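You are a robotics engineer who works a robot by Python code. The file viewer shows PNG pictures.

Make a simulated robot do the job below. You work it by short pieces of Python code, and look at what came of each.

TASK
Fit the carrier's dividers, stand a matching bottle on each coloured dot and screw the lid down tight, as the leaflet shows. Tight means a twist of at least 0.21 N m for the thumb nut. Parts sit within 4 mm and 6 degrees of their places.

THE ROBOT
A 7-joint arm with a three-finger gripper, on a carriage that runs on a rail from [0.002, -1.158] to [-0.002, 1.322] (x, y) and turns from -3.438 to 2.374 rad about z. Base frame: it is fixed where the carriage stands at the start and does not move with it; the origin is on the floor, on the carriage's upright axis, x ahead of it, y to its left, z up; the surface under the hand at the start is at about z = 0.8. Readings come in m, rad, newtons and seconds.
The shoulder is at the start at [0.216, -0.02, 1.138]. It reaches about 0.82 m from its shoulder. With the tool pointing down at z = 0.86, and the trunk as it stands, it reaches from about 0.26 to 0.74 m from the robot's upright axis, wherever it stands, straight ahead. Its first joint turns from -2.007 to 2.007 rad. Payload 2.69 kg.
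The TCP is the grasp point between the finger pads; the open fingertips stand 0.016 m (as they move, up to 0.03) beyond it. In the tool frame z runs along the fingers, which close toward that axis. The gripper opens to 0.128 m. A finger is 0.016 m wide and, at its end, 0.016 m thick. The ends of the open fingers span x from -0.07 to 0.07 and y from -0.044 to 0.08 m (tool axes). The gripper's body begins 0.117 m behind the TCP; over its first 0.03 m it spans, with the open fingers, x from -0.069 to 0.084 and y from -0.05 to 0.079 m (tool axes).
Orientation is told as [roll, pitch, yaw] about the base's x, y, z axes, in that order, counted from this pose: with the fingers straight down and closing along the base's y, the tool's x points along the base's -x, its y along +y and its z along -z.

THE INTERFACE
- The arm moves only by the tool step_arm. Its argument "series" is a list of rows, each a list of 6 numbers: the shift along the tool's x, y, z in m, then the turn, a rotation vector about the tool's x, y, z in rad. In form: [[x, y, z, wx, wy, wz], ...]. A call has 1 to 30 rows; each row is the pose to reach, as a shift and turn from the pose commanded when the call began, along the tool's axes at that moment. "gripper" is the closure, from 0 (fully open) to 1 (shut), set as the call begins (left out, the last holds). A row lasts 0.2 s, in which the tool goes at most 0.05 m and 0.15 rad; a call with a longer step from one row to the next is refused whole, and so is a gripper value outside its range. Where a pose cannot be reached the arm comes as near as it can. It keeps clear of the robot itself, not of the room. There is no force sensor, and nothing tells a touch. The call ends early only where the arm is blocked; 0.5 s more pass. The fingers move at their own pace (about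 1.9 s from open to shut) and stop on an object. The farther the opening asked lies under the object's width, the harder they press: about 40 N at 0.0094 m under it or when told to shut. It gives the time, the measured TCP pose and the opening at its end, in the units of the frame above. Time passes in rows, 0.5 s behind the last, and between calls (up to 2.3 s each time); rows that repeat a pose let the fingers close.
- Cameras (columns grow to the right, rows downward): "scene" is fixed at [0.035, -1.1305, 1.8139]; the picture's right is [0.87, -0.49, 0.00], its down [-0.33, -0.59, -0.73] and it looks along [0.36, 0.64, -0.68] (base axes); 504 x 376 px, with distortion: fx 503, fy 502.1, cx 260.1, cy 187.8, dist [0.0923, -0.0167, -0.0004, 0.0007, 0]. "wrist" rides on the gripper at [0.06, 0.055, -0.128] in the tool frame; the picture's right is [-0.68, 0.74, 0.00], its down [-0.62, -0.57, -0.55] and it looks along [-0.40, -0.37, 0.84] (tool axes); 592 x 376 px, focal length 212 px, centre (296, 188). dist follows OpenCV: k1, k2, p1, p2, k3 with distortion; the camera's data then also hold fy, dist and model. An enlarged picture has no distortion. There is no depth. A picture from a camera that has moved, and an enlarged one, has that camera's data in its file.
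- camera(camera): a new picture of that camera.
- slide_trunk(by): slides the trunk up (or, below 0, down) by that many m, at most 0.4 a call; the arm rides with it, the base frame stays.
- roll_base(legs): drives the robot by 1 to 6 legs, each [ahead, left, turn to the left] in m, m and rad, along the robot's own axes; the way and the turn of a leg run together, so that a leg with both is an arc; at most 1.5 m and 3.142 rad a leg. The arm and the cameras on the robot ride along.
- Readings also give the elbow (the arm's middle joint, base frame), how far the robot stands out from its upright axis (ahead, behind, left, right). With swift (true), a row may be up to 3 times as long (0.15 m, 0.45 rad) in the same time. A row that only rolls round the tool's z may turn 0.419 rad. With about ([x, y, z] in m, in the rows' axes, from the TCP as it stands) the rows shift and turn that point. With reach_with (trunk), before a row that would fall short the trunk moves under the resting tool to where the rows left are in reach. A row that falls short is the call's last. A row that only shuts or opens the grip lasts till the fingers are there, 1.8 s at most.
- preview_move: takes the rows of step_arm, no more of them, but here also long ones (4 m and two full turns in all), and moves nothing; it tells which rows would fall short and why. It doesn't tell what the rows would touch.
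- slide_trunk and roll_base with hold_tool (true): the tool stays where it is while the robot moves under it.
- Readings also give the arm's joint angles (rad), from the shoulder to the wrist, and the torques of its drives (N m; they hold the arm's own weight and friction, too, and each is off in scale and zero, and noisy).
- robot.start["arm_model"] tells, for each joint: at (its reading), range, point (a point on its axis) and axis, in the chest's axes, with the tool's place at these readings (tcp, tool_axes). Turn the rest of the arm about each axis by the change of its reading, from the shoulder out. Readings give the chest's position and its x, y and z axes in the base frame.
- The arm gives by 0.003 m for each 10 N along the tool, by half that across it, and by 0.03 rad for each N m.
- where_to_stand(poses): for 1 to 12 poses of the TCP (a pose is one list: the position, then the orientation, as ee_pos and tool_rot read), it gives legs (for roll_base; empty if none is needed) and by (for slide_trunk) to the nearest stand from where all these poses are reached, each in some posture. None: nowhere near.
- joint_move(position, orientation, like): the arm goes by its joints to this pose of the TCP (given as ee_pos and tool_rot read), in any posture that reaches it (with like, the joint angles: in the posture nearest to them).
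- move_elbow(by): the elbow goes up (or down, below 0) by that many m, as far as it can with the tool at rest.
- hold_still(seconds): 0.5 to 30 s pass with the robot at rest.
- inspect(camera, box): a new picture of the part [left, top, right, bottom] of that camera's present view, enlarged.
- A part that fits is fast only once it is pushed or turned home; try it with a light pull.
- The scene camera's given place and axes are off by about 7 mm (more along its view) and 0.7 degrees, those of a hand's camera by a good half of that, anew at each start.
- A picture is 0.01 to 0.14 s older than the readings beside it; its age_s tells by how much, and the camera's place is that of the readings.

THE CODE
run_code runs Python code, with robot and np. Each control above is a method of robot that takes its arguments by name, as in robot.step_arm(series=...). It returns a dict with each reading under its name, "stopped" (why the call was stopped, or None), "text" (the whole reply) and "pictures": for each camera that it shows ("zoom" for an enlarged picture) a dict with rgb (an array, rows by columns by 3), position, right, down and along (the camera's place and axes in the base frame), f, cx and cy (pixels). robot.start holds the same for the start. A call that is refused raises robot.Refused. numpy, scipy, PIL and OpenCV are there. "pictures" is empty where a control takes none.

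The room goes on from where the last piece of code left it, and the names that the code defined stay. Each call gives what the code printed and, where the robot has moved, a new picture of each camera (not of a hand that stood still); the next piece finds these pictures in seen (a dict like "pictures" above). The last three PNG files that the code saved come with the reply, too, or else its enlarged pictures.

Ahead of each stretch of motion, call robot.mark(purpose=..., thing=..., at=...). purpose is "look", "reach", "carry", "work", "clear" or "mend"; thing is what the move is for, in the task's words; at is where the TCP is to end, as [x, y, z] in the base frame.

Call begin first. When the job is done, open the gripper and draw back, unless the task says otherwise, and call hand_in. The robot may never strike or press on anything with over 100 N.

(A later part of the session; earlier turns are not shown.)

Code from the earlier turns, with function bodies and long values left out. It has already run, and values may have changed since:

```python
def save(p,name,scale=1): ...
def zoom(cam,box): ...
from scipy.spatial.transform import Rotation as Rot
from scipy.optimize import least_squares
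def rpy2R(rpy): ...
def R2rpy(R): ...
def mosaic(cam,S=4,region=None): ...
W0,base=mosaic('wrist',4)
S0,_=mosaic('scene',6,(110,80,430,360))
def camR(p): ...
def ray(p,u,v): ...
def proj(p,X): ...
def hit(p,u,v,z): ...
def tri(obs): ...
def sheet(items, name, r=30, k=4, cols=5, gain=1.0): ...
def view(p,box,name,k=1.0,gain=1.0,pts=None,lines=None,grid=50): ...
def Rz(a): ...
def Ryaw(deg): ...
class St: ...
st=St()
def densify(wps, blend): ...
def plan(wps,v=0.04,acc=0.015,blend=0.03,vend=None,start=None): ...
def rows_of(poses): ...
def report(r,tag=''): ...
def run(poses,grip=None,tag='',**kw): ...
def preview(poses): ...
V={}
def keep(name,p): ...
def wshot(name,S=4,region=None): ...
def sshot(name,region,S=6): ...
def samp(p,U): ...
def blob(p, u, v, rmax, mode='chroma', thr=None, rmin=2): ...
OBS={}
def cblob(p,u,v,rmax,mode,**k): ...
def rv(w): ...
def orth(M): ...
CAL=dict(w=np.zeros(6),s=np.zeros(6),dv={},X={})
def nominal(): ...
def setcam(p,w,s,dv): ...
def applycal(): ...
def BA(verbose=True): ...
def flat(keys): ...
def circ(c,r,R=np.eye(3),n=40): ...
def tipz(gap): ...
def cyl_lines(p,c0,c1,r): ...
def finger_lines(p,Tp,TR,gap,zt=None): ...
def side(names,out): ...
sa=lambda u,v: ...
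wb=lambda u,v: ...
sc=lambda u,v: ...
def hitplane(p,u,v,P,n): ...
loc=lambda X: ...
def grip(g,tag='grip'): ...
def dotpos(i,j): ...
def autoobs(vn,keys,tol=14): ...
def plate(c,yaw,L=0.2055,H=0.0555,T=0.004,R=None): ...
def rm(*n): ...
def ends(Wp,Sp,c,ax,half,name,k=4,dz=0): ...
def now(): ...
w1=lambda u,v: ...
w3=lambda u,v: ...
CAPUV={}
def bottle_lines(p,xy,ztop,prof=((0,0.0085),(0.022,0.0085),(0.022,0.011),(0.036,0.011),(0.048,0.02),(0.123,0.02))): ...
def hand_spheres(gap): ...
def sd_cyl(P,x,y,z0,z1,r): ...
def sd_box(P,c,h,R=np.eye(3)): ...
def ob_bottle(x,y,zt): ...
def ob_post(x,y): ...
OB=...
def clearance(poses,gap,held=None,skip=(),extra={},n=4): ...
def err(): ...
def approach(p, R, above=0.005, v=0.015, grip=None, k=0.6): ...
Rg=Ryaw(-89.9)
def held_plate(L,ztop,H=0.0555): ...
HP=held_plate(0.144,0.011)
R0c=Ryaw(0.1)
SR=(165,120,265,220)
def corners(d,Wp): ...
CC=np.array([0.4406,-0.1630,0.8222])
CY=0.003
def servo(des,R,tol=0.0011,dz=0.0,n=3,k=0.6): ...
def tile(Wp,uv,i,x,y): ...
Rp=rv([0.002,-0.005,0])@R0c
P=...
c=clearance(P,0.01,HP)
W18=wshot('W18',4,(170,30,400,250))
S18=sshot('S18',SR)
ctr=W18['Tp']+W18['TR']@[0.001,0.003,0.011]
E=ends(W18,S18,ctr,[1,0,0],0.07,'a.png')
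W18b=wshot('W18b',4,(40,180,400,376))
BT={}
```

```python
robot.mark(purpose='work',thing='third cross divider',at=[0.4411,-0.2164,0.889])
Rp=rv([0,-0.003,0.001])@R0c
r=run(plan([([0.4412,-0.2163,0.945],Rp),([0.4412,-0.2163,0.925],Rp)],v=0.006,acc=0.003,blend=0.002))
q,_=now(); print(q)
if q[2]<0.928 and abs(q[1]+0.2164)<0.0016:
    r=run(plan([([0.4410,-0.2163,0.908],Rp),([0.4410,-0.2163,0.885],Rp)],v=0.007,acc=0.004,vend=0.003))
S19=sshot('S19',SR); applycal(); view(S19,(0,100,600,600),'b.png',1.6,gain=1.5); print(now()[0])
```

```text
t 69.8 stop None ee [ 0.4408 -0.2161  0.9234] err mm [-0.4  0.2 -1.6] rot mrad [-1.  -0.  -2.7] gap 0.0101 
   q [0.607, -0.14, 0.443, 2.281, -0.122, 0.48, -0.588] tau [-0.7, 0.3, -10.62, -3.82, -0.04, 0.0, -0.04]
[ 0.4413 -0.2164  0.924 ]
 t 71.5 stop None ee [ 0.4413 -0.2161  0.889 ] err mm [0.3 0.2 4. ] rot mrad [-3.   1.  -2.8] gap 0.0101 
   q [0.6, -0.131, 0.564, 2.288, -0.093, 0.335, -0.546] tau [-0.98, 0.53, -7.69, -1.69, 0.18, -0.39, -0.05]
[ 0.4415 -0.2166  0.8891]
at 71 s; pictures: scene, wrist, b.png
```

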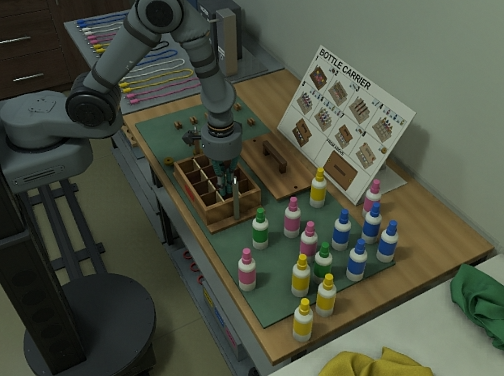

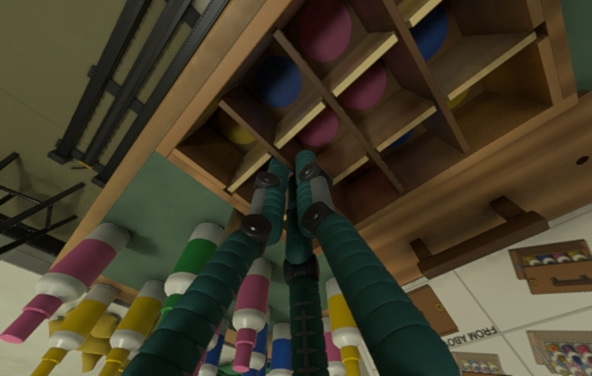

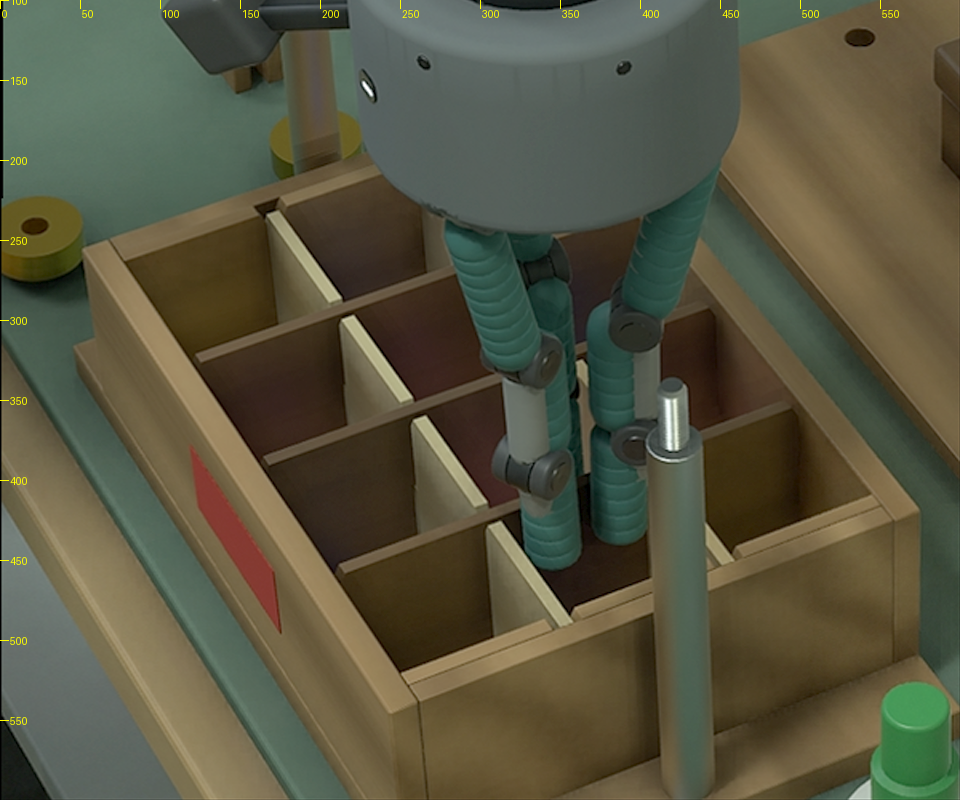

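```python
for k,(u,v) in dict(P4=(142,381),Y4=(147,598),Y2=(380,595),P2=(846,515),B4=(672,726),B1=(856,681),B2=(967,747),P1=(1174,719),Y1=(1220,586)).items():
    OBS['W18b','cap'+k]=(u,v); OBS['S0','cap'+k]=CAPUV[k]
it=[]
for vn in ('W0','W2','W1'):
    for k in ('Y1','P1','B1','B2','B3','B4'):
        X=hit(S0,*CAPUV[k],0.9276 if k=='P1' else 0.9366); u,v=proj(V[vn],X); it.append((V[vn],round(u),round(v),vn+k))
sheet(it,'a.png',r=30,k=4,cols=6,gain=1.3); print([(i[3],i[1],i[2]) for i in it])
for k,uv in CAPUV.items():
    BT[k]=hit(S0,*uv,0.9276 if k in('P1','Y3','Y4') else 0.9366); print(k,BT[k])
for k in ('P1','B2','B3'):
    print(k,robot.where_to_stand(poses=[[*map(float,BT[k]+[0,0,0.008]),0,0,0]])['text'])
```

```text
[('W0Y1', 783, 1044), ('W0P1', 845, 1175), ('W0B1', 594, 1129), ('W0B2', 699, 1193), ('W0B3', 645, 1227), ('W0B4', 489, 1172), ('W2Y1', 2042, 1348), ('W2P1', 2377, 1325), ('W2B1', 2053, 1473), ('W2B2', 2257, 1440), ('W2B3', 2273, 1480), ('W2B4', 2052, 1530), ('W1Y1', 1271, 1253), ('W1P1', 1421, 1321), ('W1B1', 1200, 1370), ('W1B2', 1317, 1383), ('W1B3', 1302, 1422), ('W1B4', 1162, 1425)]
Y1 [ 0.6695 -0.3335  0.9366]
P1 [ 0.7764 -0.4342  0.9276]
P2 [ 0.5486 -0.3935  0.9366]
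G1 [ 0.458  -0.3871  0.9366]
P3 [ 0.5399 -0.4836  0.9366]
B1 [ 0.6351 -0.4895  0.9366]
B2 [ 0.7162 -0.5075  0.9366]
B3 [ 0.7132 -0.5742  0.9366]
B4 [ 0.6113 -0.5846  0.9366]
G2 [ 0.534  -0.5537  0.9366]
Y2 [ 0.47   -0.559   0.9366]
P4 [ 0.3686 -0.484   0.9366]
Y3 [ 0.496  -0.6256  0.9276]
Y4 [ 0.4162 -0.6537  0.9276]
P1 legs: None
by: None
B2 legs: [[0.0007, -0.4485, 0.0], [0.0, 0.0, 0.262]]
by: 0.1
B3 legs: [[0.0008, -0.5235, 0.0], [0.0, 0.0, 0.262]]
by: 0.1
at 71 s; pictures: scene, wrist, a.png
```

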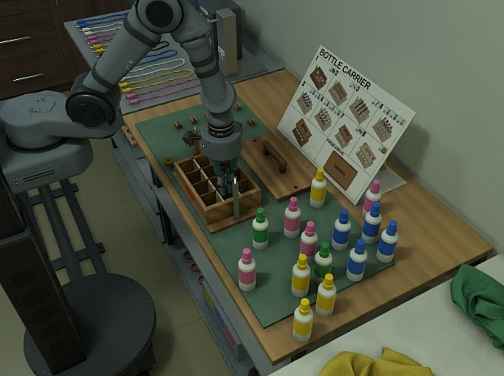

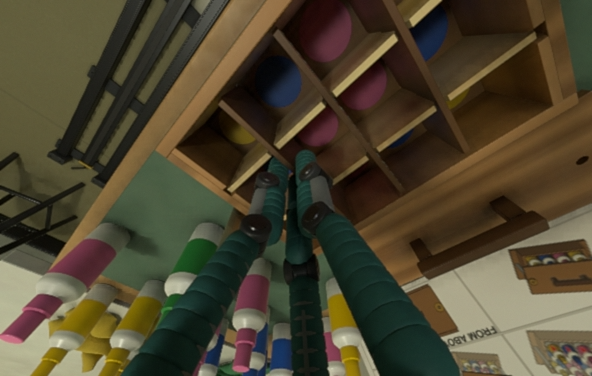

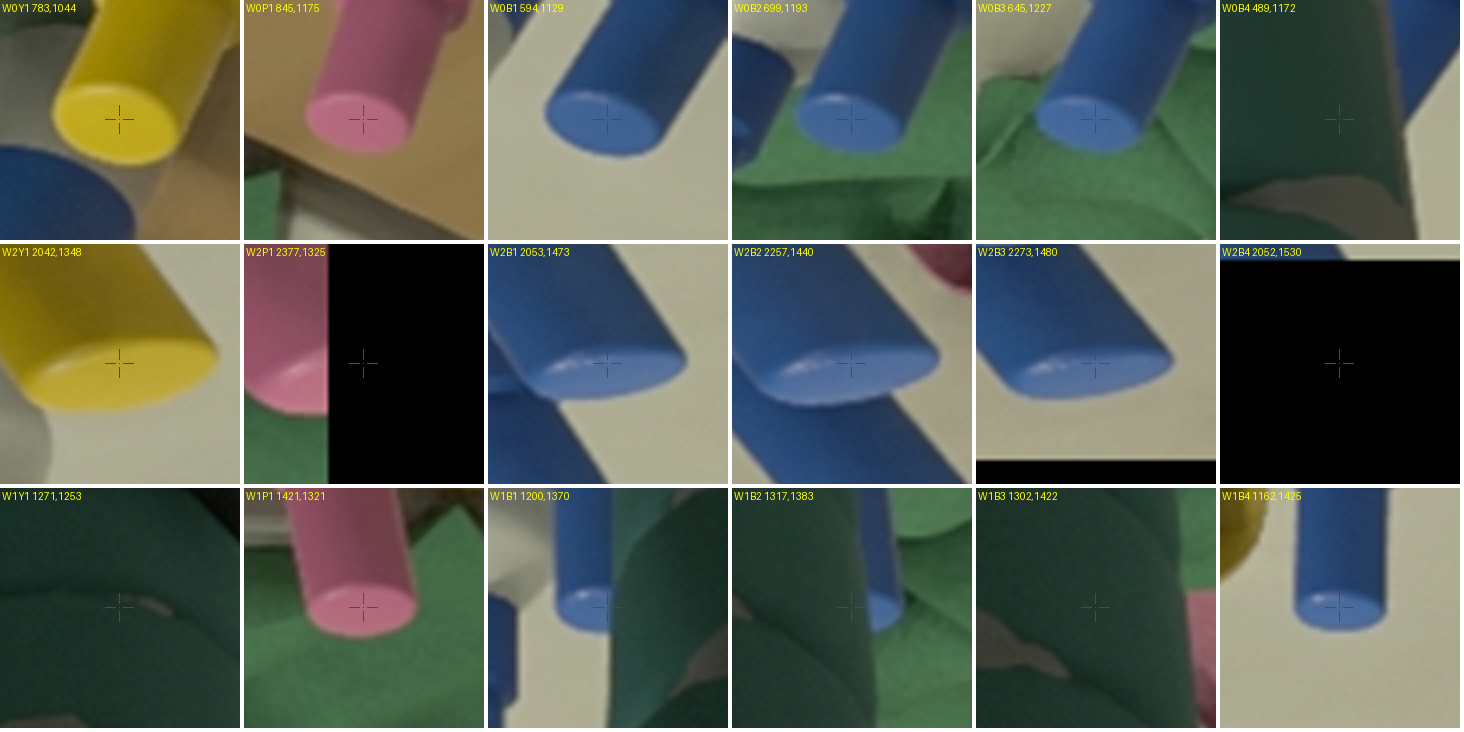

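```python
AM=robot.start['arm_model']; Q0=np.array(AM['at']); QR=np.array(AM['range']); AP=np.array(AM['point']); AX=np.array(AM['axis']); AX/=np.linalg.norm(AX,axis=1)[:,None]
def fk(q,chest=np.array([0,0,1.158]),hd=0.0,pts=False):
    R=Rz(hd); t=np.array(chest,float); J=[]
    for i in range(7):
        J.append(R@AP[i]+t); Ri=rv(AX[i]*(q[i]-Q0[i])); t=t+R@(AP[i]-Ri@AP[i]); R=R@Ri
    p=R@np.array(AM['tcp'])+t; Rt=R@np.array(AM['tool_axes']).T
    return (p,Rt,np.array(J)) if pts else (p,Rt)
r=st.last; print(fk(r['joint angles'],r['chest position'])[0],r['ee_pos'],r['chest position'],r['trunk travel left (down, up)'],r['robot x, y, heading'])
def ik(p,R,chest,hd=0,q0=None):
    q0=np.array(q0 if q0 is not None else [0,0,0.8,1.2,0,1.1,0.0])
    def f(q):
        a,b=fk(q,chest,hd); return np.r_[(a-p)*1000,Rot.from_matrix(b@R.T).as_rotvec()*300,(q-q0)*0.02]
    o=least_squares(f,q0.clip(QR[:,0]+.02,QR[:,1]-.02),bounds=(QR[:,0]+0.01,QR[:,1]-0.01)); return o.x,np.linalg.norm(o.fun[:6])
for q4 in (0.035,0.1,0.2,0.3,0.45):
    J=fk([0,0,1.5,q4,0,1.5,0],pts=True)[2]; print(q4,np.linalg.norm(J[5]-J[2]),J[2])
for by in(-0.46,-0.49,-0.52):
  for tz in (0.08,0.12):
    ch=np.array([0,by,1.158+tz]); out=[]
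    for k,dz in(('B2',0.011),('B2',0.06),('B3',0.011),('B3',0.06),('Y1',0.011),('P4',0.011),('Y4',0.011)):
        q,e=ik(BT[k]+[0,0,dz],Ryaw(0),ch); out.append(f'{k}:{e:.0f}/q4={q[3]:.2f}')
    for j in(0,):
        for i in (0,2):
          for z in(0.959,1.10):
            q,e=ik([*dotpos(i,j)[:2],z],Ryaw(0),ch); out.append(f'd{i}{j}:{e:.0f}/{q[3]:.2f}')
    for lean in(6,8,10,12):
        q,e=ik(BT['P1']+[0,0,0.011],rv([0,-np.radians(lean),0])@Ryaw(0),ch); out.append(f'P1@{lean}:{e:.0f}/{q[3]:.2f}')
    print(by,tz,' '.join(out))
```

```text
[ 0.441  -0.2167  0.8896] [0.4413, -0.2161, 0.889] [-0.0011, 0.0007, 1.159] [-0.775, 0.215] [0.0014, -0.0003, 0.002]
0.035 0.5214270248908703 [ 0.217  -0.0001  1.158 ]
0.1 0.5231449441166204 [ 0.217  -0.0001  1.158 ]
0.2 0.5247199403608567 [ 0.217  -0.0001  1.158 ]
0.3 0.5249971150876492 [ 0.217  -0.0001  1.158 ]
0.45 0.5229788142810605 [ 0.217  -0.0001  1.158 ]
-0.46 0.08 B2:0/q4=0.88 B2:0/q4=0.86 B3:0/q4=0.81 B3:0/q4=0.79 Y1:0/q4=1.23 P4:0/q4=2.56 Y4:0/q4=2.44 d00:0/1.95 d00:0/1.82 d20:0/1.57 d20:0/1.43 P1@6:4/0.27 P1@8:0/0.51 P1@10:0/0.72 P1@12:0/0.86
-0.46 0.12 B2:0/q4=0.85 B2:0/q4=0.88 B3:0/q4=0.78 B3:0/q4=0.81 Y1:0/q4=1.21 P4:0/q4=2.38 Y4:0/q4=2.41 d00:0/1.93 d00:0/1.89 d20:0/1.56 d20:0/1.50 P1@6:7/0.27 P1@8:0/0.35 P1@10:0/0.66 P1@12:0/0.81
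-0.49 0.08 B2:0/q4=0.90 B2:0/q4=0.88 B3:0/q4=0.87 B3:0/q4=0.86 Y1:0/q4=1.17 P4:0/q4=2.56 Y4:0/q4=2.50 d00:0/1.83 d00:0/1.70 d20:0/1.44 d20:0/1.29 P1@6:6/0.27 P1@8:0/0.44 P1@10:0/0.69 P1@12:0/0.84
-0.49 0.12 B2:0/q4=0.87 B2:0/q4=0.90 B3:0/q4=0.84 B3:0/q4=0.87 Y1:0/q4=1.15 P4:0/q4=2.56 Y4:0/q4=2.46 d00:0/1.81 d00:0/1.76 d20:0/1.43 d20:0/1.36 P1@6:8/0.27 P1@8:1/0.27 P1@10:0/0.62 P1@12:0/0.79
-0.52 0.08 B2:0/q4=0.90 B2:0/q4=0.88 B3:0/q4=0.91 B3:0/q4=0.90 Y1:0/q4=1.10 P4:0/q4=2.56 Y4:0/q4=2.52 d00:0/1.69 d00:0/1.56 d20:0/1.29 d20:0/1.12 P1@6:8/0.27 P1@8:1/0.27 P1@10:0/0.63 P1@12:0/0.79
-0.52 0.12 B2:0/q4=0.87 B2:0/q4=0.90 B3:0/q4=0.88 B3:0/q4=0.91 Y1:0/q4=1.07 P4:0/q4=2.56 Y4:0/q4=2.52 d00:0/1.68 d00:0/1.63 d20:0/1.28 d20:0/1.21 P1@6:10/0.27 P1@8:3/0.27 P1@10:0/0.54 P1@12:0/0.74
at 71 s; pictures: none, as the robot has not moved
```

```python
robot.mark(purpose='clear',thing='third cross divider',at=[0.441,-0.217,0.945])
r=run([(np.array([0.4408,-0.2166,0.889]),Rp)],grip=0.876)
r=run(plan([([0.4408,-0.217,0.912],R0c),([0.4408,-0.217,0.945],R0c)],v=0.02,acc=0.007,vend=0.012))
def body(fn,tag='body',**k):
    e,w=err(); r=fn(**k); st.last=r; q,Rq=now()
    st.p=q-e; st.R=rv(-w)@Rq
    print(tag,r['stopped'],'t',r['t'],'ee',q,'base',r['robot x, y, heading'],'chest',r['chest position'],'q',r['joint angles']); return r
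robot.mark(purpose='reach',thing='yellow bottle',at=[0.496,-0.6256,0.9386])
r=body(robot.slide_trunk,by=0.085)
assert st.p[2]>1.02
r=body(robot.roll_base,legs=[[0,-0.47,0]])
W20=wshot('W20',3); S20=sshot('S20',(150,130,430,360),4); applycal()
view(W20,(0,0,1776,1128),'a.png',0.8,gain=1.2,pts=list(BT.values()),grid=100)
view(S20,(0,0,1120,920),'b.png',1,gain=1.2,pts=list(BT.values())+[CAL['X']['stud1'],CAL['X']['stud2']],grid=100)
```

```text
t 72.1 stop None ee [ 0.4418 -0.2171  0.888 ] err mm [ 1.  -0.5 -1. ] rot mrad [-1.   1.  -2.7] gap 0.0152 
   q [0.6, -0.131, 0.564, 2.29, -0.089, 0.332, -0.548] tau [-0.9, 0.07, -11.67, -2.52, 0.02, -0.02, 0.0]
 t 73.5 stop None ee [ 0.4403 -0.2176  0.9442] err mm [-0.5 -0.6 -0.8] rot mrad [-3.  -2.  -1.7] gap 0.0152 
   q [0.607, -0.14, 0.377, 2.262, -0.152, 0.579, -0.613] tau [-0.78, 0.04, -10.08, -3.95, -0.01, 0.09, -0.02]
body None t 75.0 ee [ 0.4402 -0.2169  1.0291] base [0.0014, -0.0003, 0.002] chest [0.0009, 0.0005, 1.2432] q [0.635, -0.183, 0.382, 2.257, -0.152, 0.581, -0.597]
body None t 77.7 ee [ 0.4448 -0.6795  1.0291] base [0.0033, -0.4627, 0.008] chest [0.0008, -0.4686, 1.2427] q [0.637, -0.183, 0.38, 2.257, -0.15, 0.585, -0.602]
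at 78 s; pictures: scene, wrist, a.png, b.png
```

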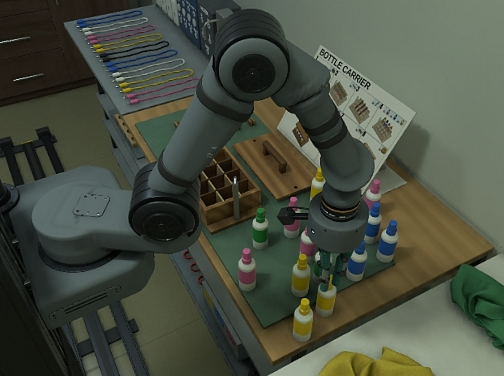

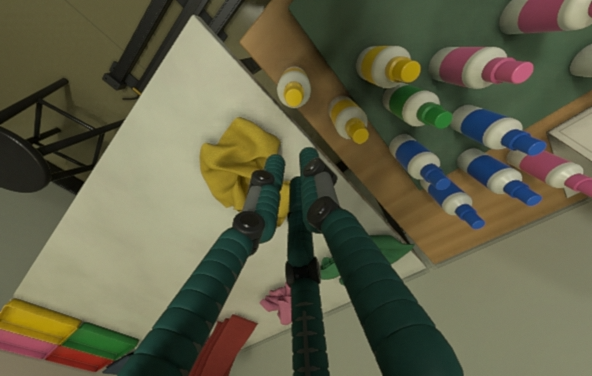

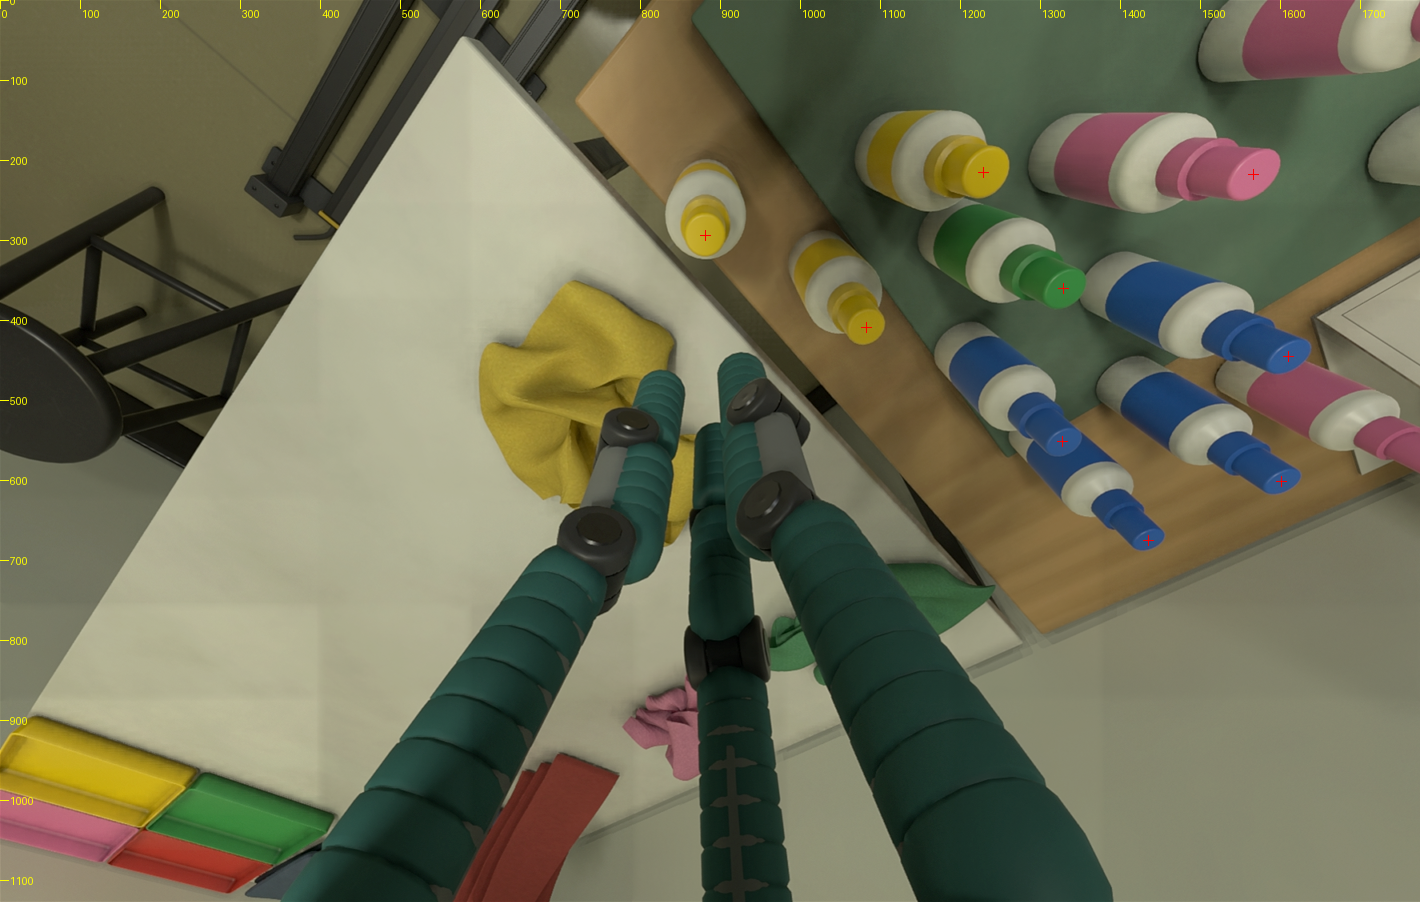

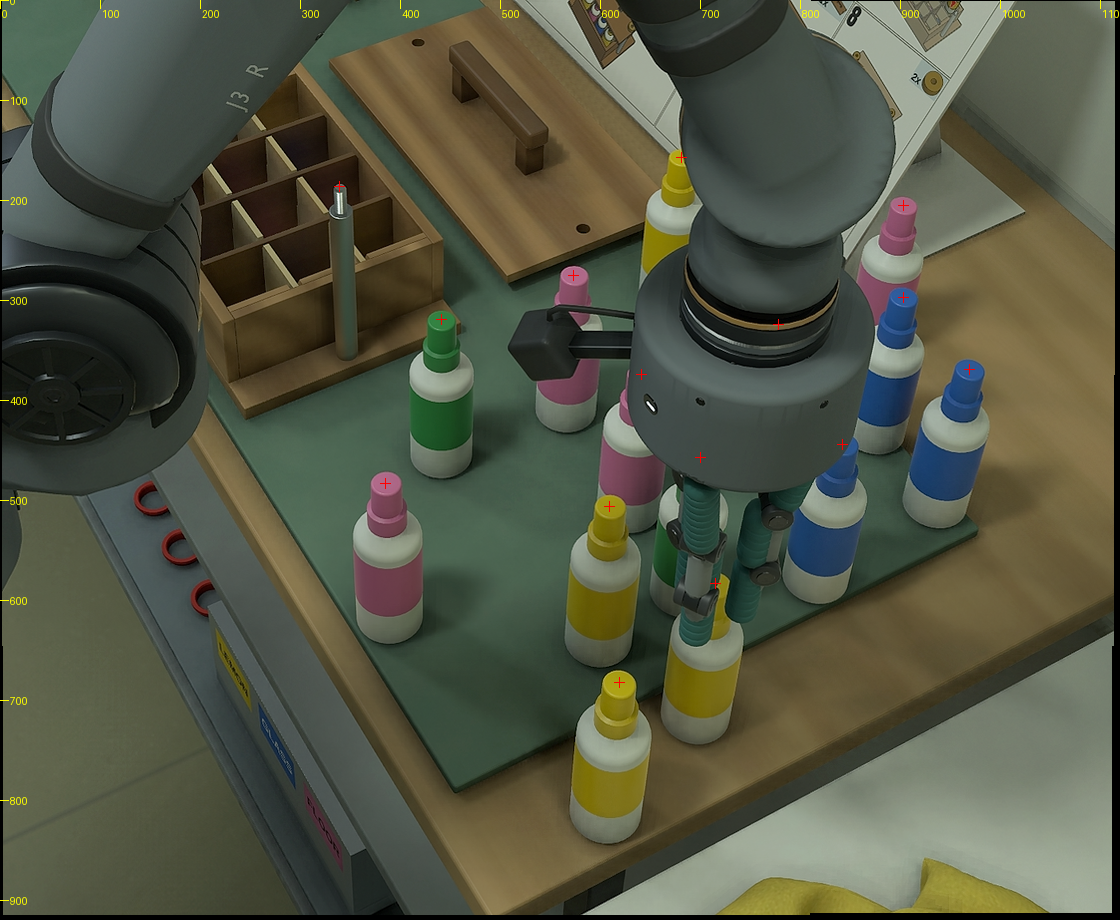

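```python
for k in ('Y4','Y3','Y2','P3','G2','B1','B4','B2','B3'):
    u,v=proj(W20,BT[k]); a=blob(W20,u,v,45,'rgb',thr=12,rmin=6)
    print(k,round(a[0]-u,1),round(a[1]-v,1),round(a[2],2))
    if a[2]>0.6 and np.hypot(a[0]-u,a[1]-v)<4: OBS['W20','cap'+k]=a[:2]; OBS['S0','cap'+k]=CAPUV[k]
for k,(du,dv) in dict(Y1=(-0.8,1.3),P1=(-1.2,0.8),B1=(-1,1.1),B2=(0,0.9),B3=(-1.4,1.0)).items():
    uv={'Y1':(783,1044),'P1':(845,1175),'B1':(594,1129),'B2':(699,1193),'B3':(645,1227)}[k]; OBS['W0','cap'+k]=(uv[0]+du,uv[1]+dv); OBS['S0','cap'+k]=CAPUV[k]
BA(False)
for k in BT:
    if 'cap'+k in CAL['X']: print(k,CAL['X']['cap'+k],np.round((CAL['X']['cap'+k]-BT[k])*1000,1)); BT[k]=CAL['X']['cap'+k].copy()
for k in ['d10','d12','d21','d02','d03','stud1','stud2']: print(k,loc(CAL['X'][k]))
LT=tri([(S0,1096/.6,122/.6),(W0,607/.6,881/.6)])[0]; LB=CAL['X']['lfD']; LA=CAL['X']['lfA']; print(LT,LB,LA)
ey=(LA-LB)/np.linalg.norm(LA-LB); ez=LT-LB; ez-=ey*(ez@ey); hl=np.linalg.norm(ez); ez/=hl; RL=np.stack([np.cross(ey,ez),ey,ez],1)
OB['leaflet']=lambda P:sd_box(P,(LA+LB)/2+ez*hl/2,np.array([0.004,0.213,hl/2]),RL)
OB['carrier']=lambda P:sd_box(P,CC+[0,0,0.024],np.array([0.082,0.11,0.033]))
OB['lid']=lambda P:sd_box(P,np.array([0.64,-0.143,0.82]),np.array([0.072,0.139,0.01]))
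for k in BT: OB[k]=ob_bottle(*BT[k])
def held_bottle(ztop=0.011):
    S=[[0,0,ztop+z,0.02] for z in np.arange(0.055,0.107,0.0085)]
    S+=[[0.017*np.cos(a),0.017*np.sin(a),ztop+0.123,0.003] for a in np.linspace(0,2*np.pi,16,endpoint=False)]
    return np.array(S)
HB=held_bottle()
```

```text
Y4 0.3 -0.8 0.42
Y3 -0.7 -1.3 0.92
Y2 3.5 0.9 0.78
P3 2.0 1.1 0.68
G2 2.0 1.1 0.68
B1 1.7 0.2 0.75
B4 1.2 -0.6 0.79
B2 0.8 -1.1 0.72
B3 -0.5 -1.5 0.78
cost 43.2 n 150 
w [-1.2989  2.0819  0.2612  3.5274 -2.2284  7.4367] 
 sd [0.3151 0.2846 2.7643 0.6726 0.7307 0.739 ] 
s [ 9.5725 -0.4359  2.0704 -9.6472  3.3831  7.5804] 
 sd [1.1907 1.0462 3.0025 0.8184 1.108  0.7644]
Y1 [ 0.6694 -0.3334  0.9371] [-0.1  0.   0.5]
P1 [ 0.7761 -0.4341  0.9283] [-0.3  0.   0.7]
P2 [ 0.5489 -0.3936  0.9371] [ 0.4 -0.1  0.5]
G1 [ 0.4576 -0.3876  0.9377] [-0.4 -0.6  1.1]
P3 [ 0.5403 -0.4837  0.9374] [ 0.3 -0.1  0.8]
B1 [ 0.6352 -0.4893  0.9372] [0.  0.2 0.6]
B2 [ 0.7163 -0.5071  0.937 ] [0.  0.4 0.4]
B3 [ 0.7127 -0.5742  0.9372] [-0.5  0.   0.6]
B4 [ 0.6113 -0.5844  0.9372] [0.1 0.2 0.6]
G2 [ 0.5344 -0.5536  0.9373] [0.3 0.  0.7]
Y2 [ 0.4705 -0.5588  0.9373] [0.5 0.2 0.7]
P4 [ 0.3691 -0.484   0.937 ] [0.5 0.  0.4]
Y3 [ 0.4957 -0.6257  0.9282] [-0.3 -0.1  0.6]
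Y4 [ 0.4163 -0.6536  0.9283] [0.1 0.1 0.7]
d10 [ 0.1 74.8  0.2]
d12 [  0.2 -25.2   0.2]
d21 [50.1 24.8  0.2]
d02 [-49.6 -25.3   0.2]
d03 [-49.2 -75.    0.3]
stud1 [  0.3 122.8 150.9]
stud2 [   0.4 -123.   150.9]
[ 0.9115 -0.3855  1.0645] [ 0.7615 -0.389   0.8065] [0.7519 0.0313 0.8065]
at 78 s; pictures: none, as the robot has not moved
```

```python
BIAS=np.array([0.0004,0.0001,-0.0006])
GZ=0.0115; GOPEN=1-0.036/0.128; GREL=1-0.029/0.128
COL=dict(Y='yellow bottle',B='blue bottle',P='pink bottle')
def reach_plan(k,R,zc=None,via=None):
    g=BT[k]+[0,0,GZ]-BIAS; inside=st.p[2]<0.99
    for z in ([zc] if zc else np.arange(0.995,1.06,0.01)):
        w=[]
        if inside: w.append(([st.p[0],st.p[1],z],st.R))
        if via is not None: w.append(([via[0],via[1],z],Rot.from_matrix([st.R,R]).mean().as_matrix()))
        w+=[([g[0],g[1],min(z,st.p[2]) if not inside else z],R),(g,R)]
        P=plan(w,v=0.048,acc=0.016,blend=0.04,vend=0.008)
        near={n for n in OB if n.startswith('in') and np.hypot(*(INB[n][:2]-st.p[:2]))<0.02}
        c=clearance(P,0.034,skip=(k,*near)); c2=clearance(P,0.03,skip=[n for n in OB if n!=k and n not in near])
        c0=clearance([(st.p,st.R)],0.034,skip=(k,*near),n=1)[0][1]
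        if c[0][1]>min(10,c0-2) and c2[0][1]>3: break
    return P,c,c2,z
INB={}
def carry_plan(k,cell,R,via=None,blend=0.06):
    h=dotpos(*cell)+[0,0,0.057+0.008+0.126+GZ]-BIAS
    for z in np.arange(1.04,1.18,0.01):
        w=[([st.p[0],st.p[1],z],st.R)]
        if via is not None: w.append(([via[0],via[1],z],R))
        w+=[([h[0],h[1],z],R),(h,R)]
        P=plan(w,v=0.048,acc=0.016,blend=blend,vend=0.008)
        c=clearance(P,0.017,HB,skip=(k,'carrier','lid')); ca=clearance(P,0.017,HB,skip=[n for n in OB if n not in('carrier','lid')])
        cend=dict((n,d) for n,d,_ in clearance_at(P[-1],0.017,HB))
        if all(d>min(11,cend.get(n,99)-1.5) for n,d,_ in c) and ca[0][1]>6: break
    return P,c,ca,z
def clearance_at(pose,gap,held):
    sv=st.p,st.R; st.p,st.R=pose; c=clearance([pose],gap,held,n=1); st.p,st.R=sv; return c
Rb=Ryaw(0)
robot.mark(purpose='reach',thing='yellow bottle',at=[float(x) for x in BT['Y3']+[0,0,GZ]])
P,c,c2,z=reach_plan('Y3',Rb); print(c,c2,z,len(P),preview(P))
r=run(P,grip=GOPEN); q,Rq=now(); print((q-BT['Y3'])*1000)
```

```text
[('Y2', 25.1, 5), ('G2', 36.3, 5), ('Y4', 38.8, 5), ('B4', 82.2, 5), ('P3', 98.7, 5)] [('Y3', 6.2, 4)] 0.995 6 every row is in reach
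 t 79.3 stop None ee [ 0.4943 -0.6232  0.9413] err mm [-1.   2.6  1. ] rot mrad [-2. -2.  3.] gap 0.0368 
   q [0.489, -0.19, 0.712, 2.178, -0.084, 0.288, -0.351] tau [-0.52, 0.05, -12.92, -2.19, 0.12, -0.05, -0.06]
[-0.8964  2.0194 12.6077]
at 79 s; pictures: scene, wrist
```

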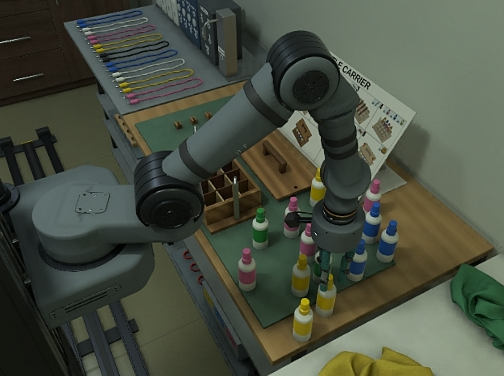

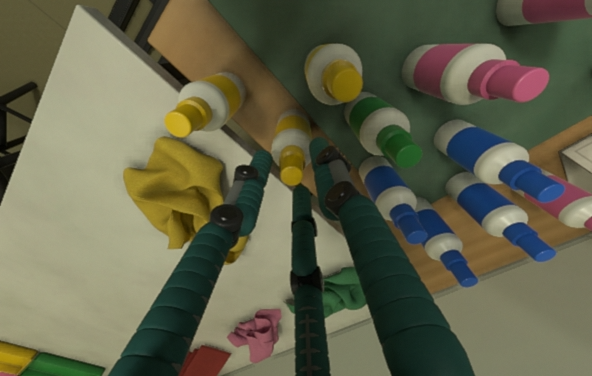

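```python
GBOT=1-0.009/0.128
r=grip(GBOT); gz=now()[0][2]-BT['Y3'][2]
cell=(2,0)
robot.mark(purpose='carry',thing='yellow bottle',at=[float(x) for x in dotpos(*cell)+[0,0,0.126+GZ]])
P,c,ca,z=carry_plan('Y3',cell,Rb); print(c,ca,z,len(P),preview(P))
r=run(P)
def held_lines(p,Tp,TR,ztop,off=(0,0),tilt=(0,0)):
    L=[]; ax=np.array([tilt[0],tilt[1],1.]); pt=lambda d:Tp+TR@(np.array([off[0],off[1],ztop])+ax*d)
    for d0,d1,r_ in((0,0.021,0.0085),(0.048,0.1245,0.02)):
        L+=[circ(pt(d0),r_,TR),circ(pt(d1),r_,TR)]+cyl_lines(p,pt(d0),pt(d1),r_)
    return L
def cell_lines(cell,z=0.0555):
    c=dotpos(*cell)+[0,0,z]; return [[c+Rz(CY)@[sx*0.023,sy*0.023,0] for sx,sy in((1,1),(1,-1),(-1,-1),(-1,1),(1,1))]]
def hover_look(name,cell,gz):
    Wp=wshot(name,6,(240,80,340,200)); 
    u,v=proj(dict(S0,f=503,cx=260.1,cy=187.8),dotpos(*cell)+[0,0,0.09]); Sp=sshot(name+'s',(int(u)-30,int(v)-35,int(u)+30,int(v)+35)); applycal()
    view(Wp,(0,0,600,720),'t1.png',1.2,gain=1.3,lines=held_lines(Wp,Wp['Tp'],Wp['TR'],gz)+cell_lines(cell),grid=0)
    view(Sp,(0,0,360,420),'t2.png',2,gain=1.3,lines=held_lines(Sp,Wp['Tp'],Wp['TR'],gz)+cell_lines(cell),grid=0)
    side(['t1.png','t2.png'],'a.png'); rm('t1.png','t2.png')
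    b=Wp['Tp']+Wp['TR']@[0,0,gz+0.126]; print('bottom vs cell mm',np.round((b-dotpos(*cell))*1000,1)); return Wp,Sp
Wp,Sp=hover_look('H1',cell,gz)
```

```text
grip t 80.2 stop None ee [ 0.4957 -0.6249  0.9404] err mm [0.4 0.9 0.1] rot mrad [-5. -1. -1.] gap 0.0175 
   q [0.487, -0.188, 0.714, 2.173, -0.084, 0.291, -0.347] tau [-0.89, 0.05, -12.48, -2.74, 0.08, -0.04, 0.0]
[('Y2', 13.4, 4), ('G1', 17.9, 8), ('G2', 20.8, 5), ('post2', 24.1, 11), ('P3', 25.2, 6)] [('carrier', 9.1, 18), ('lid', 83.4, 18)] 1.09 19 every row is in reach
 t 84.5 stop None ee [ 0.4903 -0.0877  1.0198] err mm [ 0.1 -0.1 -5.5] rot mrad [-5. -1. -1.] gap 0.0175 
   q [-0.471, -0.328, 0.756, 1.532, -0.271, 0.998, 0.552] tau [-0.48, -0.45, -16.6, -5.07, 0.17, -0.07, 0.06]
bottom vs cell mm [ 0.8 -0.6 60.5]
at 84 s; pictures: scene, wrist, a.png
```

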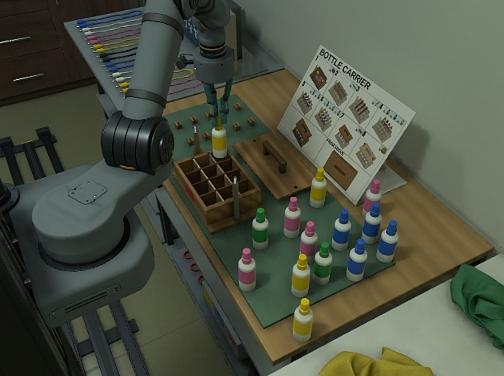

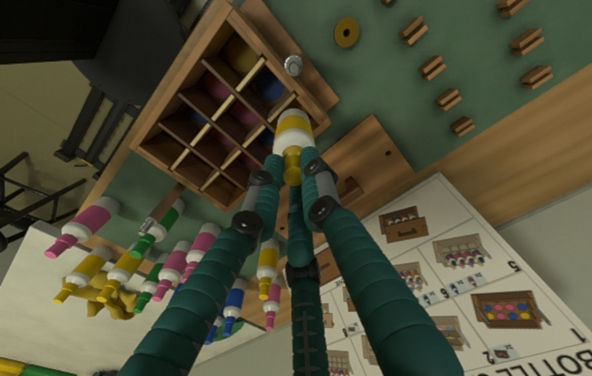

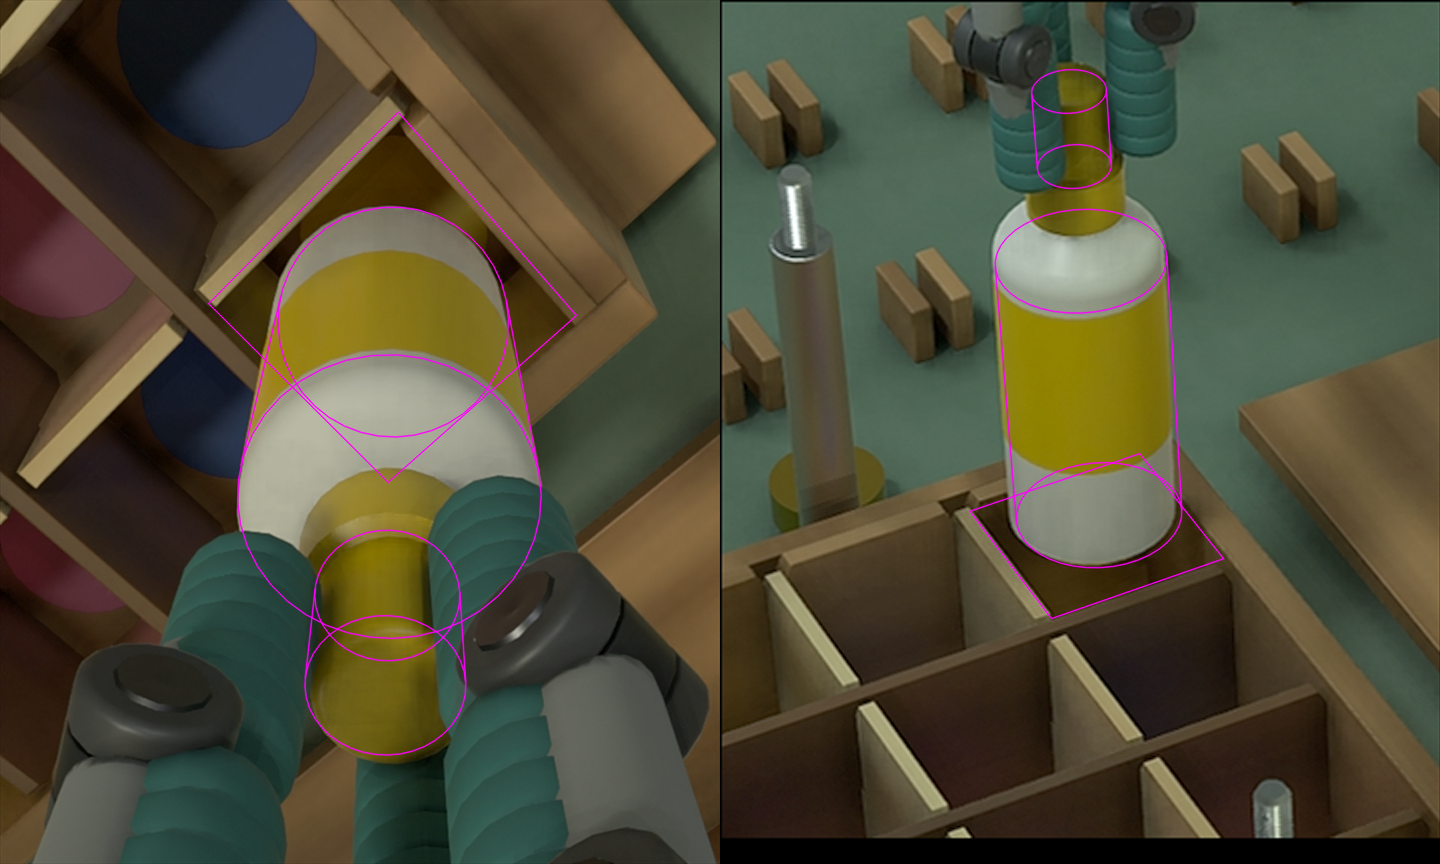

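```python
def skew(v): return np.array([[0,-v[2],v[1]],[v[2],0,-v[0]],[-v[1],v[0],0]])
KF=St(); 
def kf_reset(sp=0.0012,sw=0.002): KF.P=np.diag([sp**2]*3+[sw**2]*3); KF.ref=st.p.copy(); KF.last=None
def kf():
    q,Rq=now(); e=np.r_[q-st.p-BIAS,Rot.from_matrix(Rq@st.R.T).as_rotvec()]
    H=np.eye(6); H[:3,3:]=-skew(st.p-KF.ref); Rn=np.diag([0.0012**2]*3+[0.0028**2]*3)
    KF.P=KF.P+np.diag([0.0001**2]*3+[0.0001**2]*3)
    K=KF.P@H.T@np.linalg.inv(H@KF.P@H.T+Rn); x=K@e; KF.P=(np.eye(6)-K@H)@KF.P
    d=H@x; st.p=st.p+d[:3]; st.R=rv(d[3:])@st.R; print('   kf',np.round(d*1000,1))
kf_reset(); KF.ref=np.array([0.4943,-0.6232,0.94]); KF.P[:3,:3]*=0.5
kf(); print('gz',gz)
def lower(cell,gz,R):
    home=dotpos(*cell)+[0,0,0.126+gz]
    t=home-BIAS+[0,0,-0.0015]
    mid=t.copy(); mid[2]=st.p[2]-0.006
    r=run(plan([(mid,R),(t,R)],v=0.016,acc=0.005,vend=0.004,blend=0.003),tag='down')
    q,_=now(); print('   vs home mm',np.round((q-home)*1000,1)); return q-home
d=lower(cell,gz,Rb)
```

```text
kf [ 0.3  0.1 -2.3 -2.8 -0.5 -0.4]
gz 0.012055961092006129
down t 86.2 stop None ee [ 0.4902 -0.0873  0.9608] err mm [0.  0.3 1.4] rot mrad [-4. -4. -1.] gap 0.0175 
   q [-0.466, -0.335, 0.888, 1.557, -0.22, 0.81, 0.611] tau [-0.47, -0.27, -13.71, -3.88, 0.14, -0.43, -0.04]
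   vs home mm [-0.1  0.1  0.7]
at 86 s; pictures: scene, wrist
```

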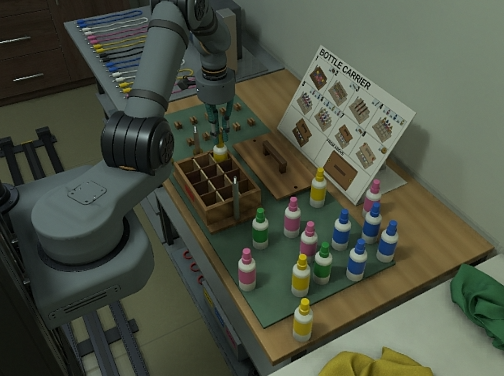

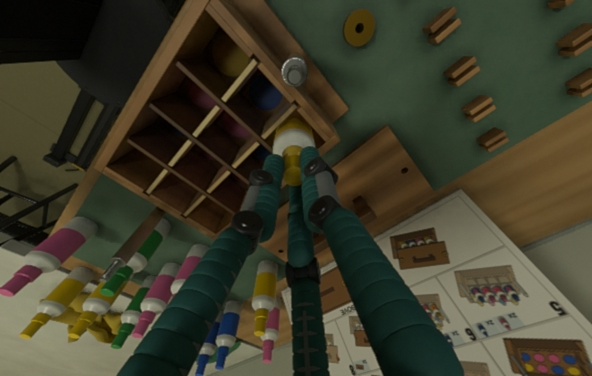

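```python
def release(k,cell,g=GOPEN):
    robot.mark(purpose='clear',thing=COL[k[0]],at=[float(st.p[0]),float(st.p[1]),1.0])
    run([(st.p+[0,0,0.001],st.R.copy())],grip=g,tag='open')
    del OB[k]; n=f'in{cell[0]}{cell[1]}'; INB[n]=dotpos(*cell)+[0,0,0.1265]; OB[n]=ob_bottle(*INB[n])
def fetch(k,cell,R,Rc=None,name=None,via=None,via2=None):
    global gz
    Rc=R if Rc is None else Rc
    robot.mark(purpose='reach',thing=COL[k[0]],at=[float(x) for x in BT[k]+[0,0,GZ]])
    P,c,c2,z=reach_plan(k,R,via=via); pv=preview(P); print('reach',c[:3],c2,round(z,3),len(P),pv)
    assert pv.startswith('every') and c[0][1]>3 and c2[0][1]>2
    run(P,grip=GOPEN,tag='reach'); kf(); q,_=now(); d=q-BT[k]-[0,0,GZ]; print('   at cap mm',np.round(d*1000,1))
    assert np.abs(d).max()<0.007
    tg=st.p.copy()
    if np.hypot(*d[:2])>0.0025 or abs(d[2])>0.0025: tg=st.p-0.7*d
    else: tg=st.p-0.3*d
    r=run([(tg,st.R.copy())],grip=GBOT,tag='grip'); gz=now()[0][2]-BT[k][2]; print('   gz',round(gz,4))
    assert 0.013<r['finger_gap']<0.021
    robot.mark(purpose='carry',thing=COL[k[0]],at=[float(x) for x in dotpos(*cell)+[0,0,0.126+GZ]])
    P,c,ca,z=carry_plan(k,cell,Rc,via=via2); pv=preview(P); print('carry',c[:4],ca,round(z,3),len(P),pv)
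    assert pv.startswith('every') and c[0][1]>6
    run(P,tag='carry'); kf()
    return hover_look(name or 'H'+k,cell,gz)
release('Y3',(2,0))
Wp,Sp=fetch('B4',(2,1),Rb)
```

```text
open t 86.9 stop None ee [ 0.4907 -0.0878  0.9592] err mm [ 0.5 -0.2 -1.2] rot mrad [-4. -4. -1.] gap 0.0357 
   q [-0.466, -0.337, 0.89, 1.562, -0.218, 0.803, 0.614] tau [-0.4, 0.01, -16.24, -4.13, 0.11, -0.04, 0.01]
reach [('P2', 36.1, 8), ('P3', 37.5, 9), ('post1', 38.1, 0)] [('in20', 5.5, 1), ('B4', 6.1, 14)] 1.005 16 every row is in reach
reach t 90.6 stop None ee [ 0.6111 -0.5843  0.9484] err mm [ 0.2  0.2 -0.9] rot mrad [-2. -1. -2.] gap 0.0357 
   q [0.3, -0.108, 0.878, 1.655, -0.185, 0.707, -0.36] tau [-1.24, -0.17, -15.66, -4.09, 0.1, -0.02, 0.02]
   kf [-0.1  0.1 -0.  -0.4  0.  -0.3]
   at cap mm [-0.1  0.5 -0.2]
grip t 91.8 stop None ee [ 0.612  -0.5829  0.9482] err mm [ 1.1  1.6 -1.2] rot mrad [-1.6  1.  -1.7] gap 0.0176 
   q [0.3, -0.108, 0.88, 1.646, -0.188, 0.716, -0.363] tau [-0.72, 0.08, -16.27, -4.08, 0.13, -0.2, -0.02]
   gz 0.012
carry [('in20', 10.3, 16), ('P2', 15.9, 7), ('P3', 22.2, 5), ('B1', 26.9, 5)] [('carrier', 9.1, 16), ('lid', 83.3, 16)] 1.09 17 every row is in reach
carry t 95.6 stop None ee [ 0.4907 -0.1354  1.024 ] err mm [ 0.4  2.4 -1.3] rot mrad [-2. -1. -2.] gap 0.0176 
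   q [-0.407, -0.333, 0.658, 1.719, -0.237, 0.892, 0.518] tau [-0.43, 0.22, -15.46, -5.16, 0.14, 0.15, -0.04]
   kf [-0.   0.6 -0.3 -0.7 -0.2 -0.2]
bottom vs cell mm [-0.3  2.1 64.1]
at 96 s; pictures: scene, wrist, a.png
```

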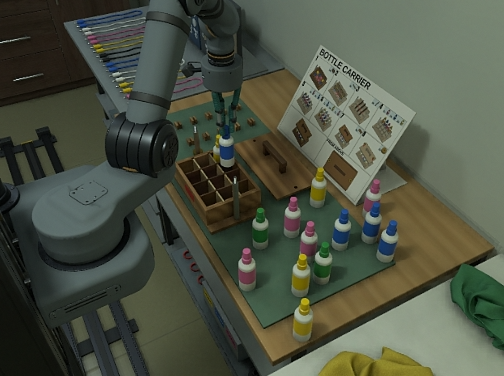

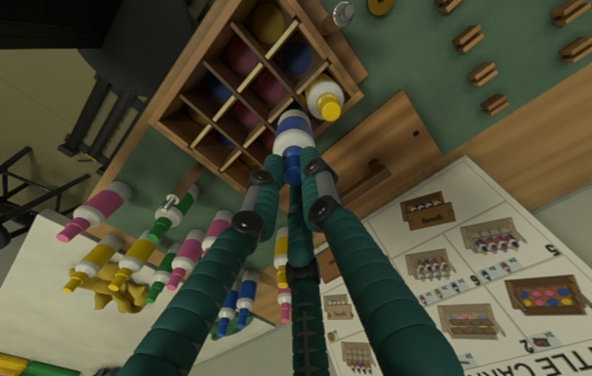

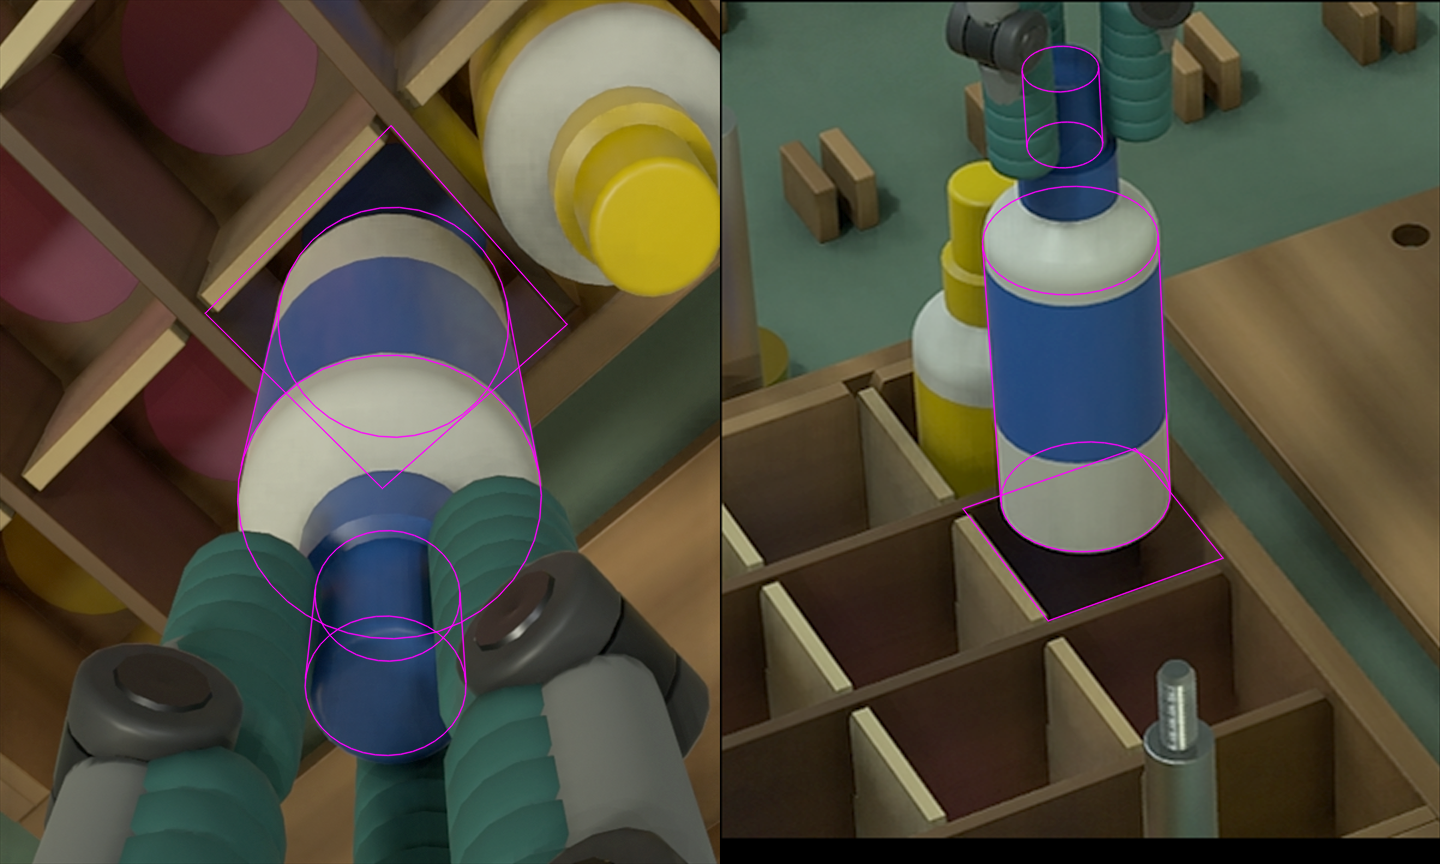

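```python
def lower(cell,gz,R,inhand=(0,0)):
    home=dotpos(*cell)+[0,0,0.126+gz]; q,Rq=now()
    off=(q+Rq@[0,0,0.126+gz]-dotpos(*cell))[:2]+np.array(inhand)
    t=home-BIAS+[0,0,-0.0015]; t[:2]-=np.array(inhand)
    ent=np.r_[0.5*(t[:2]+st.p[:2]-off),st.p[2]-0.005]
    if np.abs(off).max()>0.0017:
        e2=np.r_[ent[:2],home[2]+0.046]
        run(plan([(ent,R),(e2,R)],v=0.008,acc=0.004,vend=0.008,blend=0.003),tag='enter')
        q,_=now(); assert q[2]-home[2]<0.0505,q-home
        run(plan([(t,R)],v=0.016,acc=0.008,vend=0.004),tag='down')
    else:
        run(plan([(ent,R),(np.r_[ent[:2],home[2]+0.045],R),(t,R)],v=0.016,acc=0.004,vend=0.004,blend=0.003),tag='down')
    q,_=now(); d=q-home; print('   vs home mm',np.round(d*1000,1)); assert -0.002<d[2]<0.003; return d
lower((2,1),gz,Rb,inhand=(0.0005,-0.0006))
release('B4',(2,1))
Wp,Sp=fetch('P2',(2,2),Rb)
```

```text
down t 97.5 stop None ee [ 0.4885 -0.1389  0.9613] err mm [-1.3 -1.7  2. ] rot mrad [-2. -2. -2.] gap 0.0176 
   q [-0.4, -0.339, 0.808, 1.756, -0.176, 0.672, 0.583] tau [-0.64, -0.55, -13.37, -3.61, 0.23, -0.24, 0.02]
   vs home mm [-1.8 -0.3  0.6]
open t 98.3 stop None ee [ 0.4878 -0.1379  0.9601] err mm [-2.  -0.7 -0.2] rot mrad [-2. -2. -2.] gap 0.0355 
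   q [-0.4, -0.34, 0.806, 1.759, -0.176, 0.667, 0.585] tau [-0.82, 0.21, -15.23, -3.72, 0.13, -0.03, 0.04]
reach [('in20', 8.4, 0), ('post2', 45.7, 4), ('G1', 49.3, 10)] [('in21', 5.6, 0), ('P2', 6.2, 9)] 1.005 11 every row is in reach
reach t 101.0 stop None ee [ 0.5464 -0.395   0.9507] err mm [-2.1 -1.3  1.5] rot mrad [-2. -2. -2.] gap 0.0355 
   q [0.03, -0.239, 0.731, 2.033, -0.115, 0.436, 0.119] tau [-1.15, -0.02, -13.74, -2.71, 0.02, -0.02, 0.04]
   kf [-0.4 -0.1  0.2 -0.  -0.3 -0.3]
   at cap mm [-2.4 -0.6  1.2]
grip t 102.0 stop None ee [ 0.5492 -0.3917  0.9494] err mm [-0.6  1.7  0.8] rot mrad [ 0.   1.3 -1.7] gap 0.0174 
   q [0.028, -0.239, 0.74, 2.016, -0.112, 0.449, 0.108] tau [-0.33, 0.21, -13.67, -3.52, 0.06, -0.13, -0.02]
   gz 0.0119
carry [('in21', 10.3, 9), ('G1', 47.1, 3), ('post2', 47.5, 5), ('P3', 50.8, 0)] [('carrier', 9.1, 9), ('lid', 79.3, 4)] 1.04 10 every row is in reach
carry t 104.5 stop None ee [ 0.4921 -0.1877  1.025 ] err mm [ 1.6  0.3 -0.3] rot mrad [-0. -2. -2.] gap 0.0174 
   q [-0.33, -0.332, 0.583, 1.88, -0.208, 0.787, 0.473] tau [-0.55, -0.03, -14.02, -4.43, 0.14, 0.0, -0.07]
   kf [ 0.3  0.1 -0.  -0.  -0.2 -0.4]
bottom vs cell mm [ 1.6  0.9 64.4]
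at 105 s; pictures: scene, wrist, a.png
```

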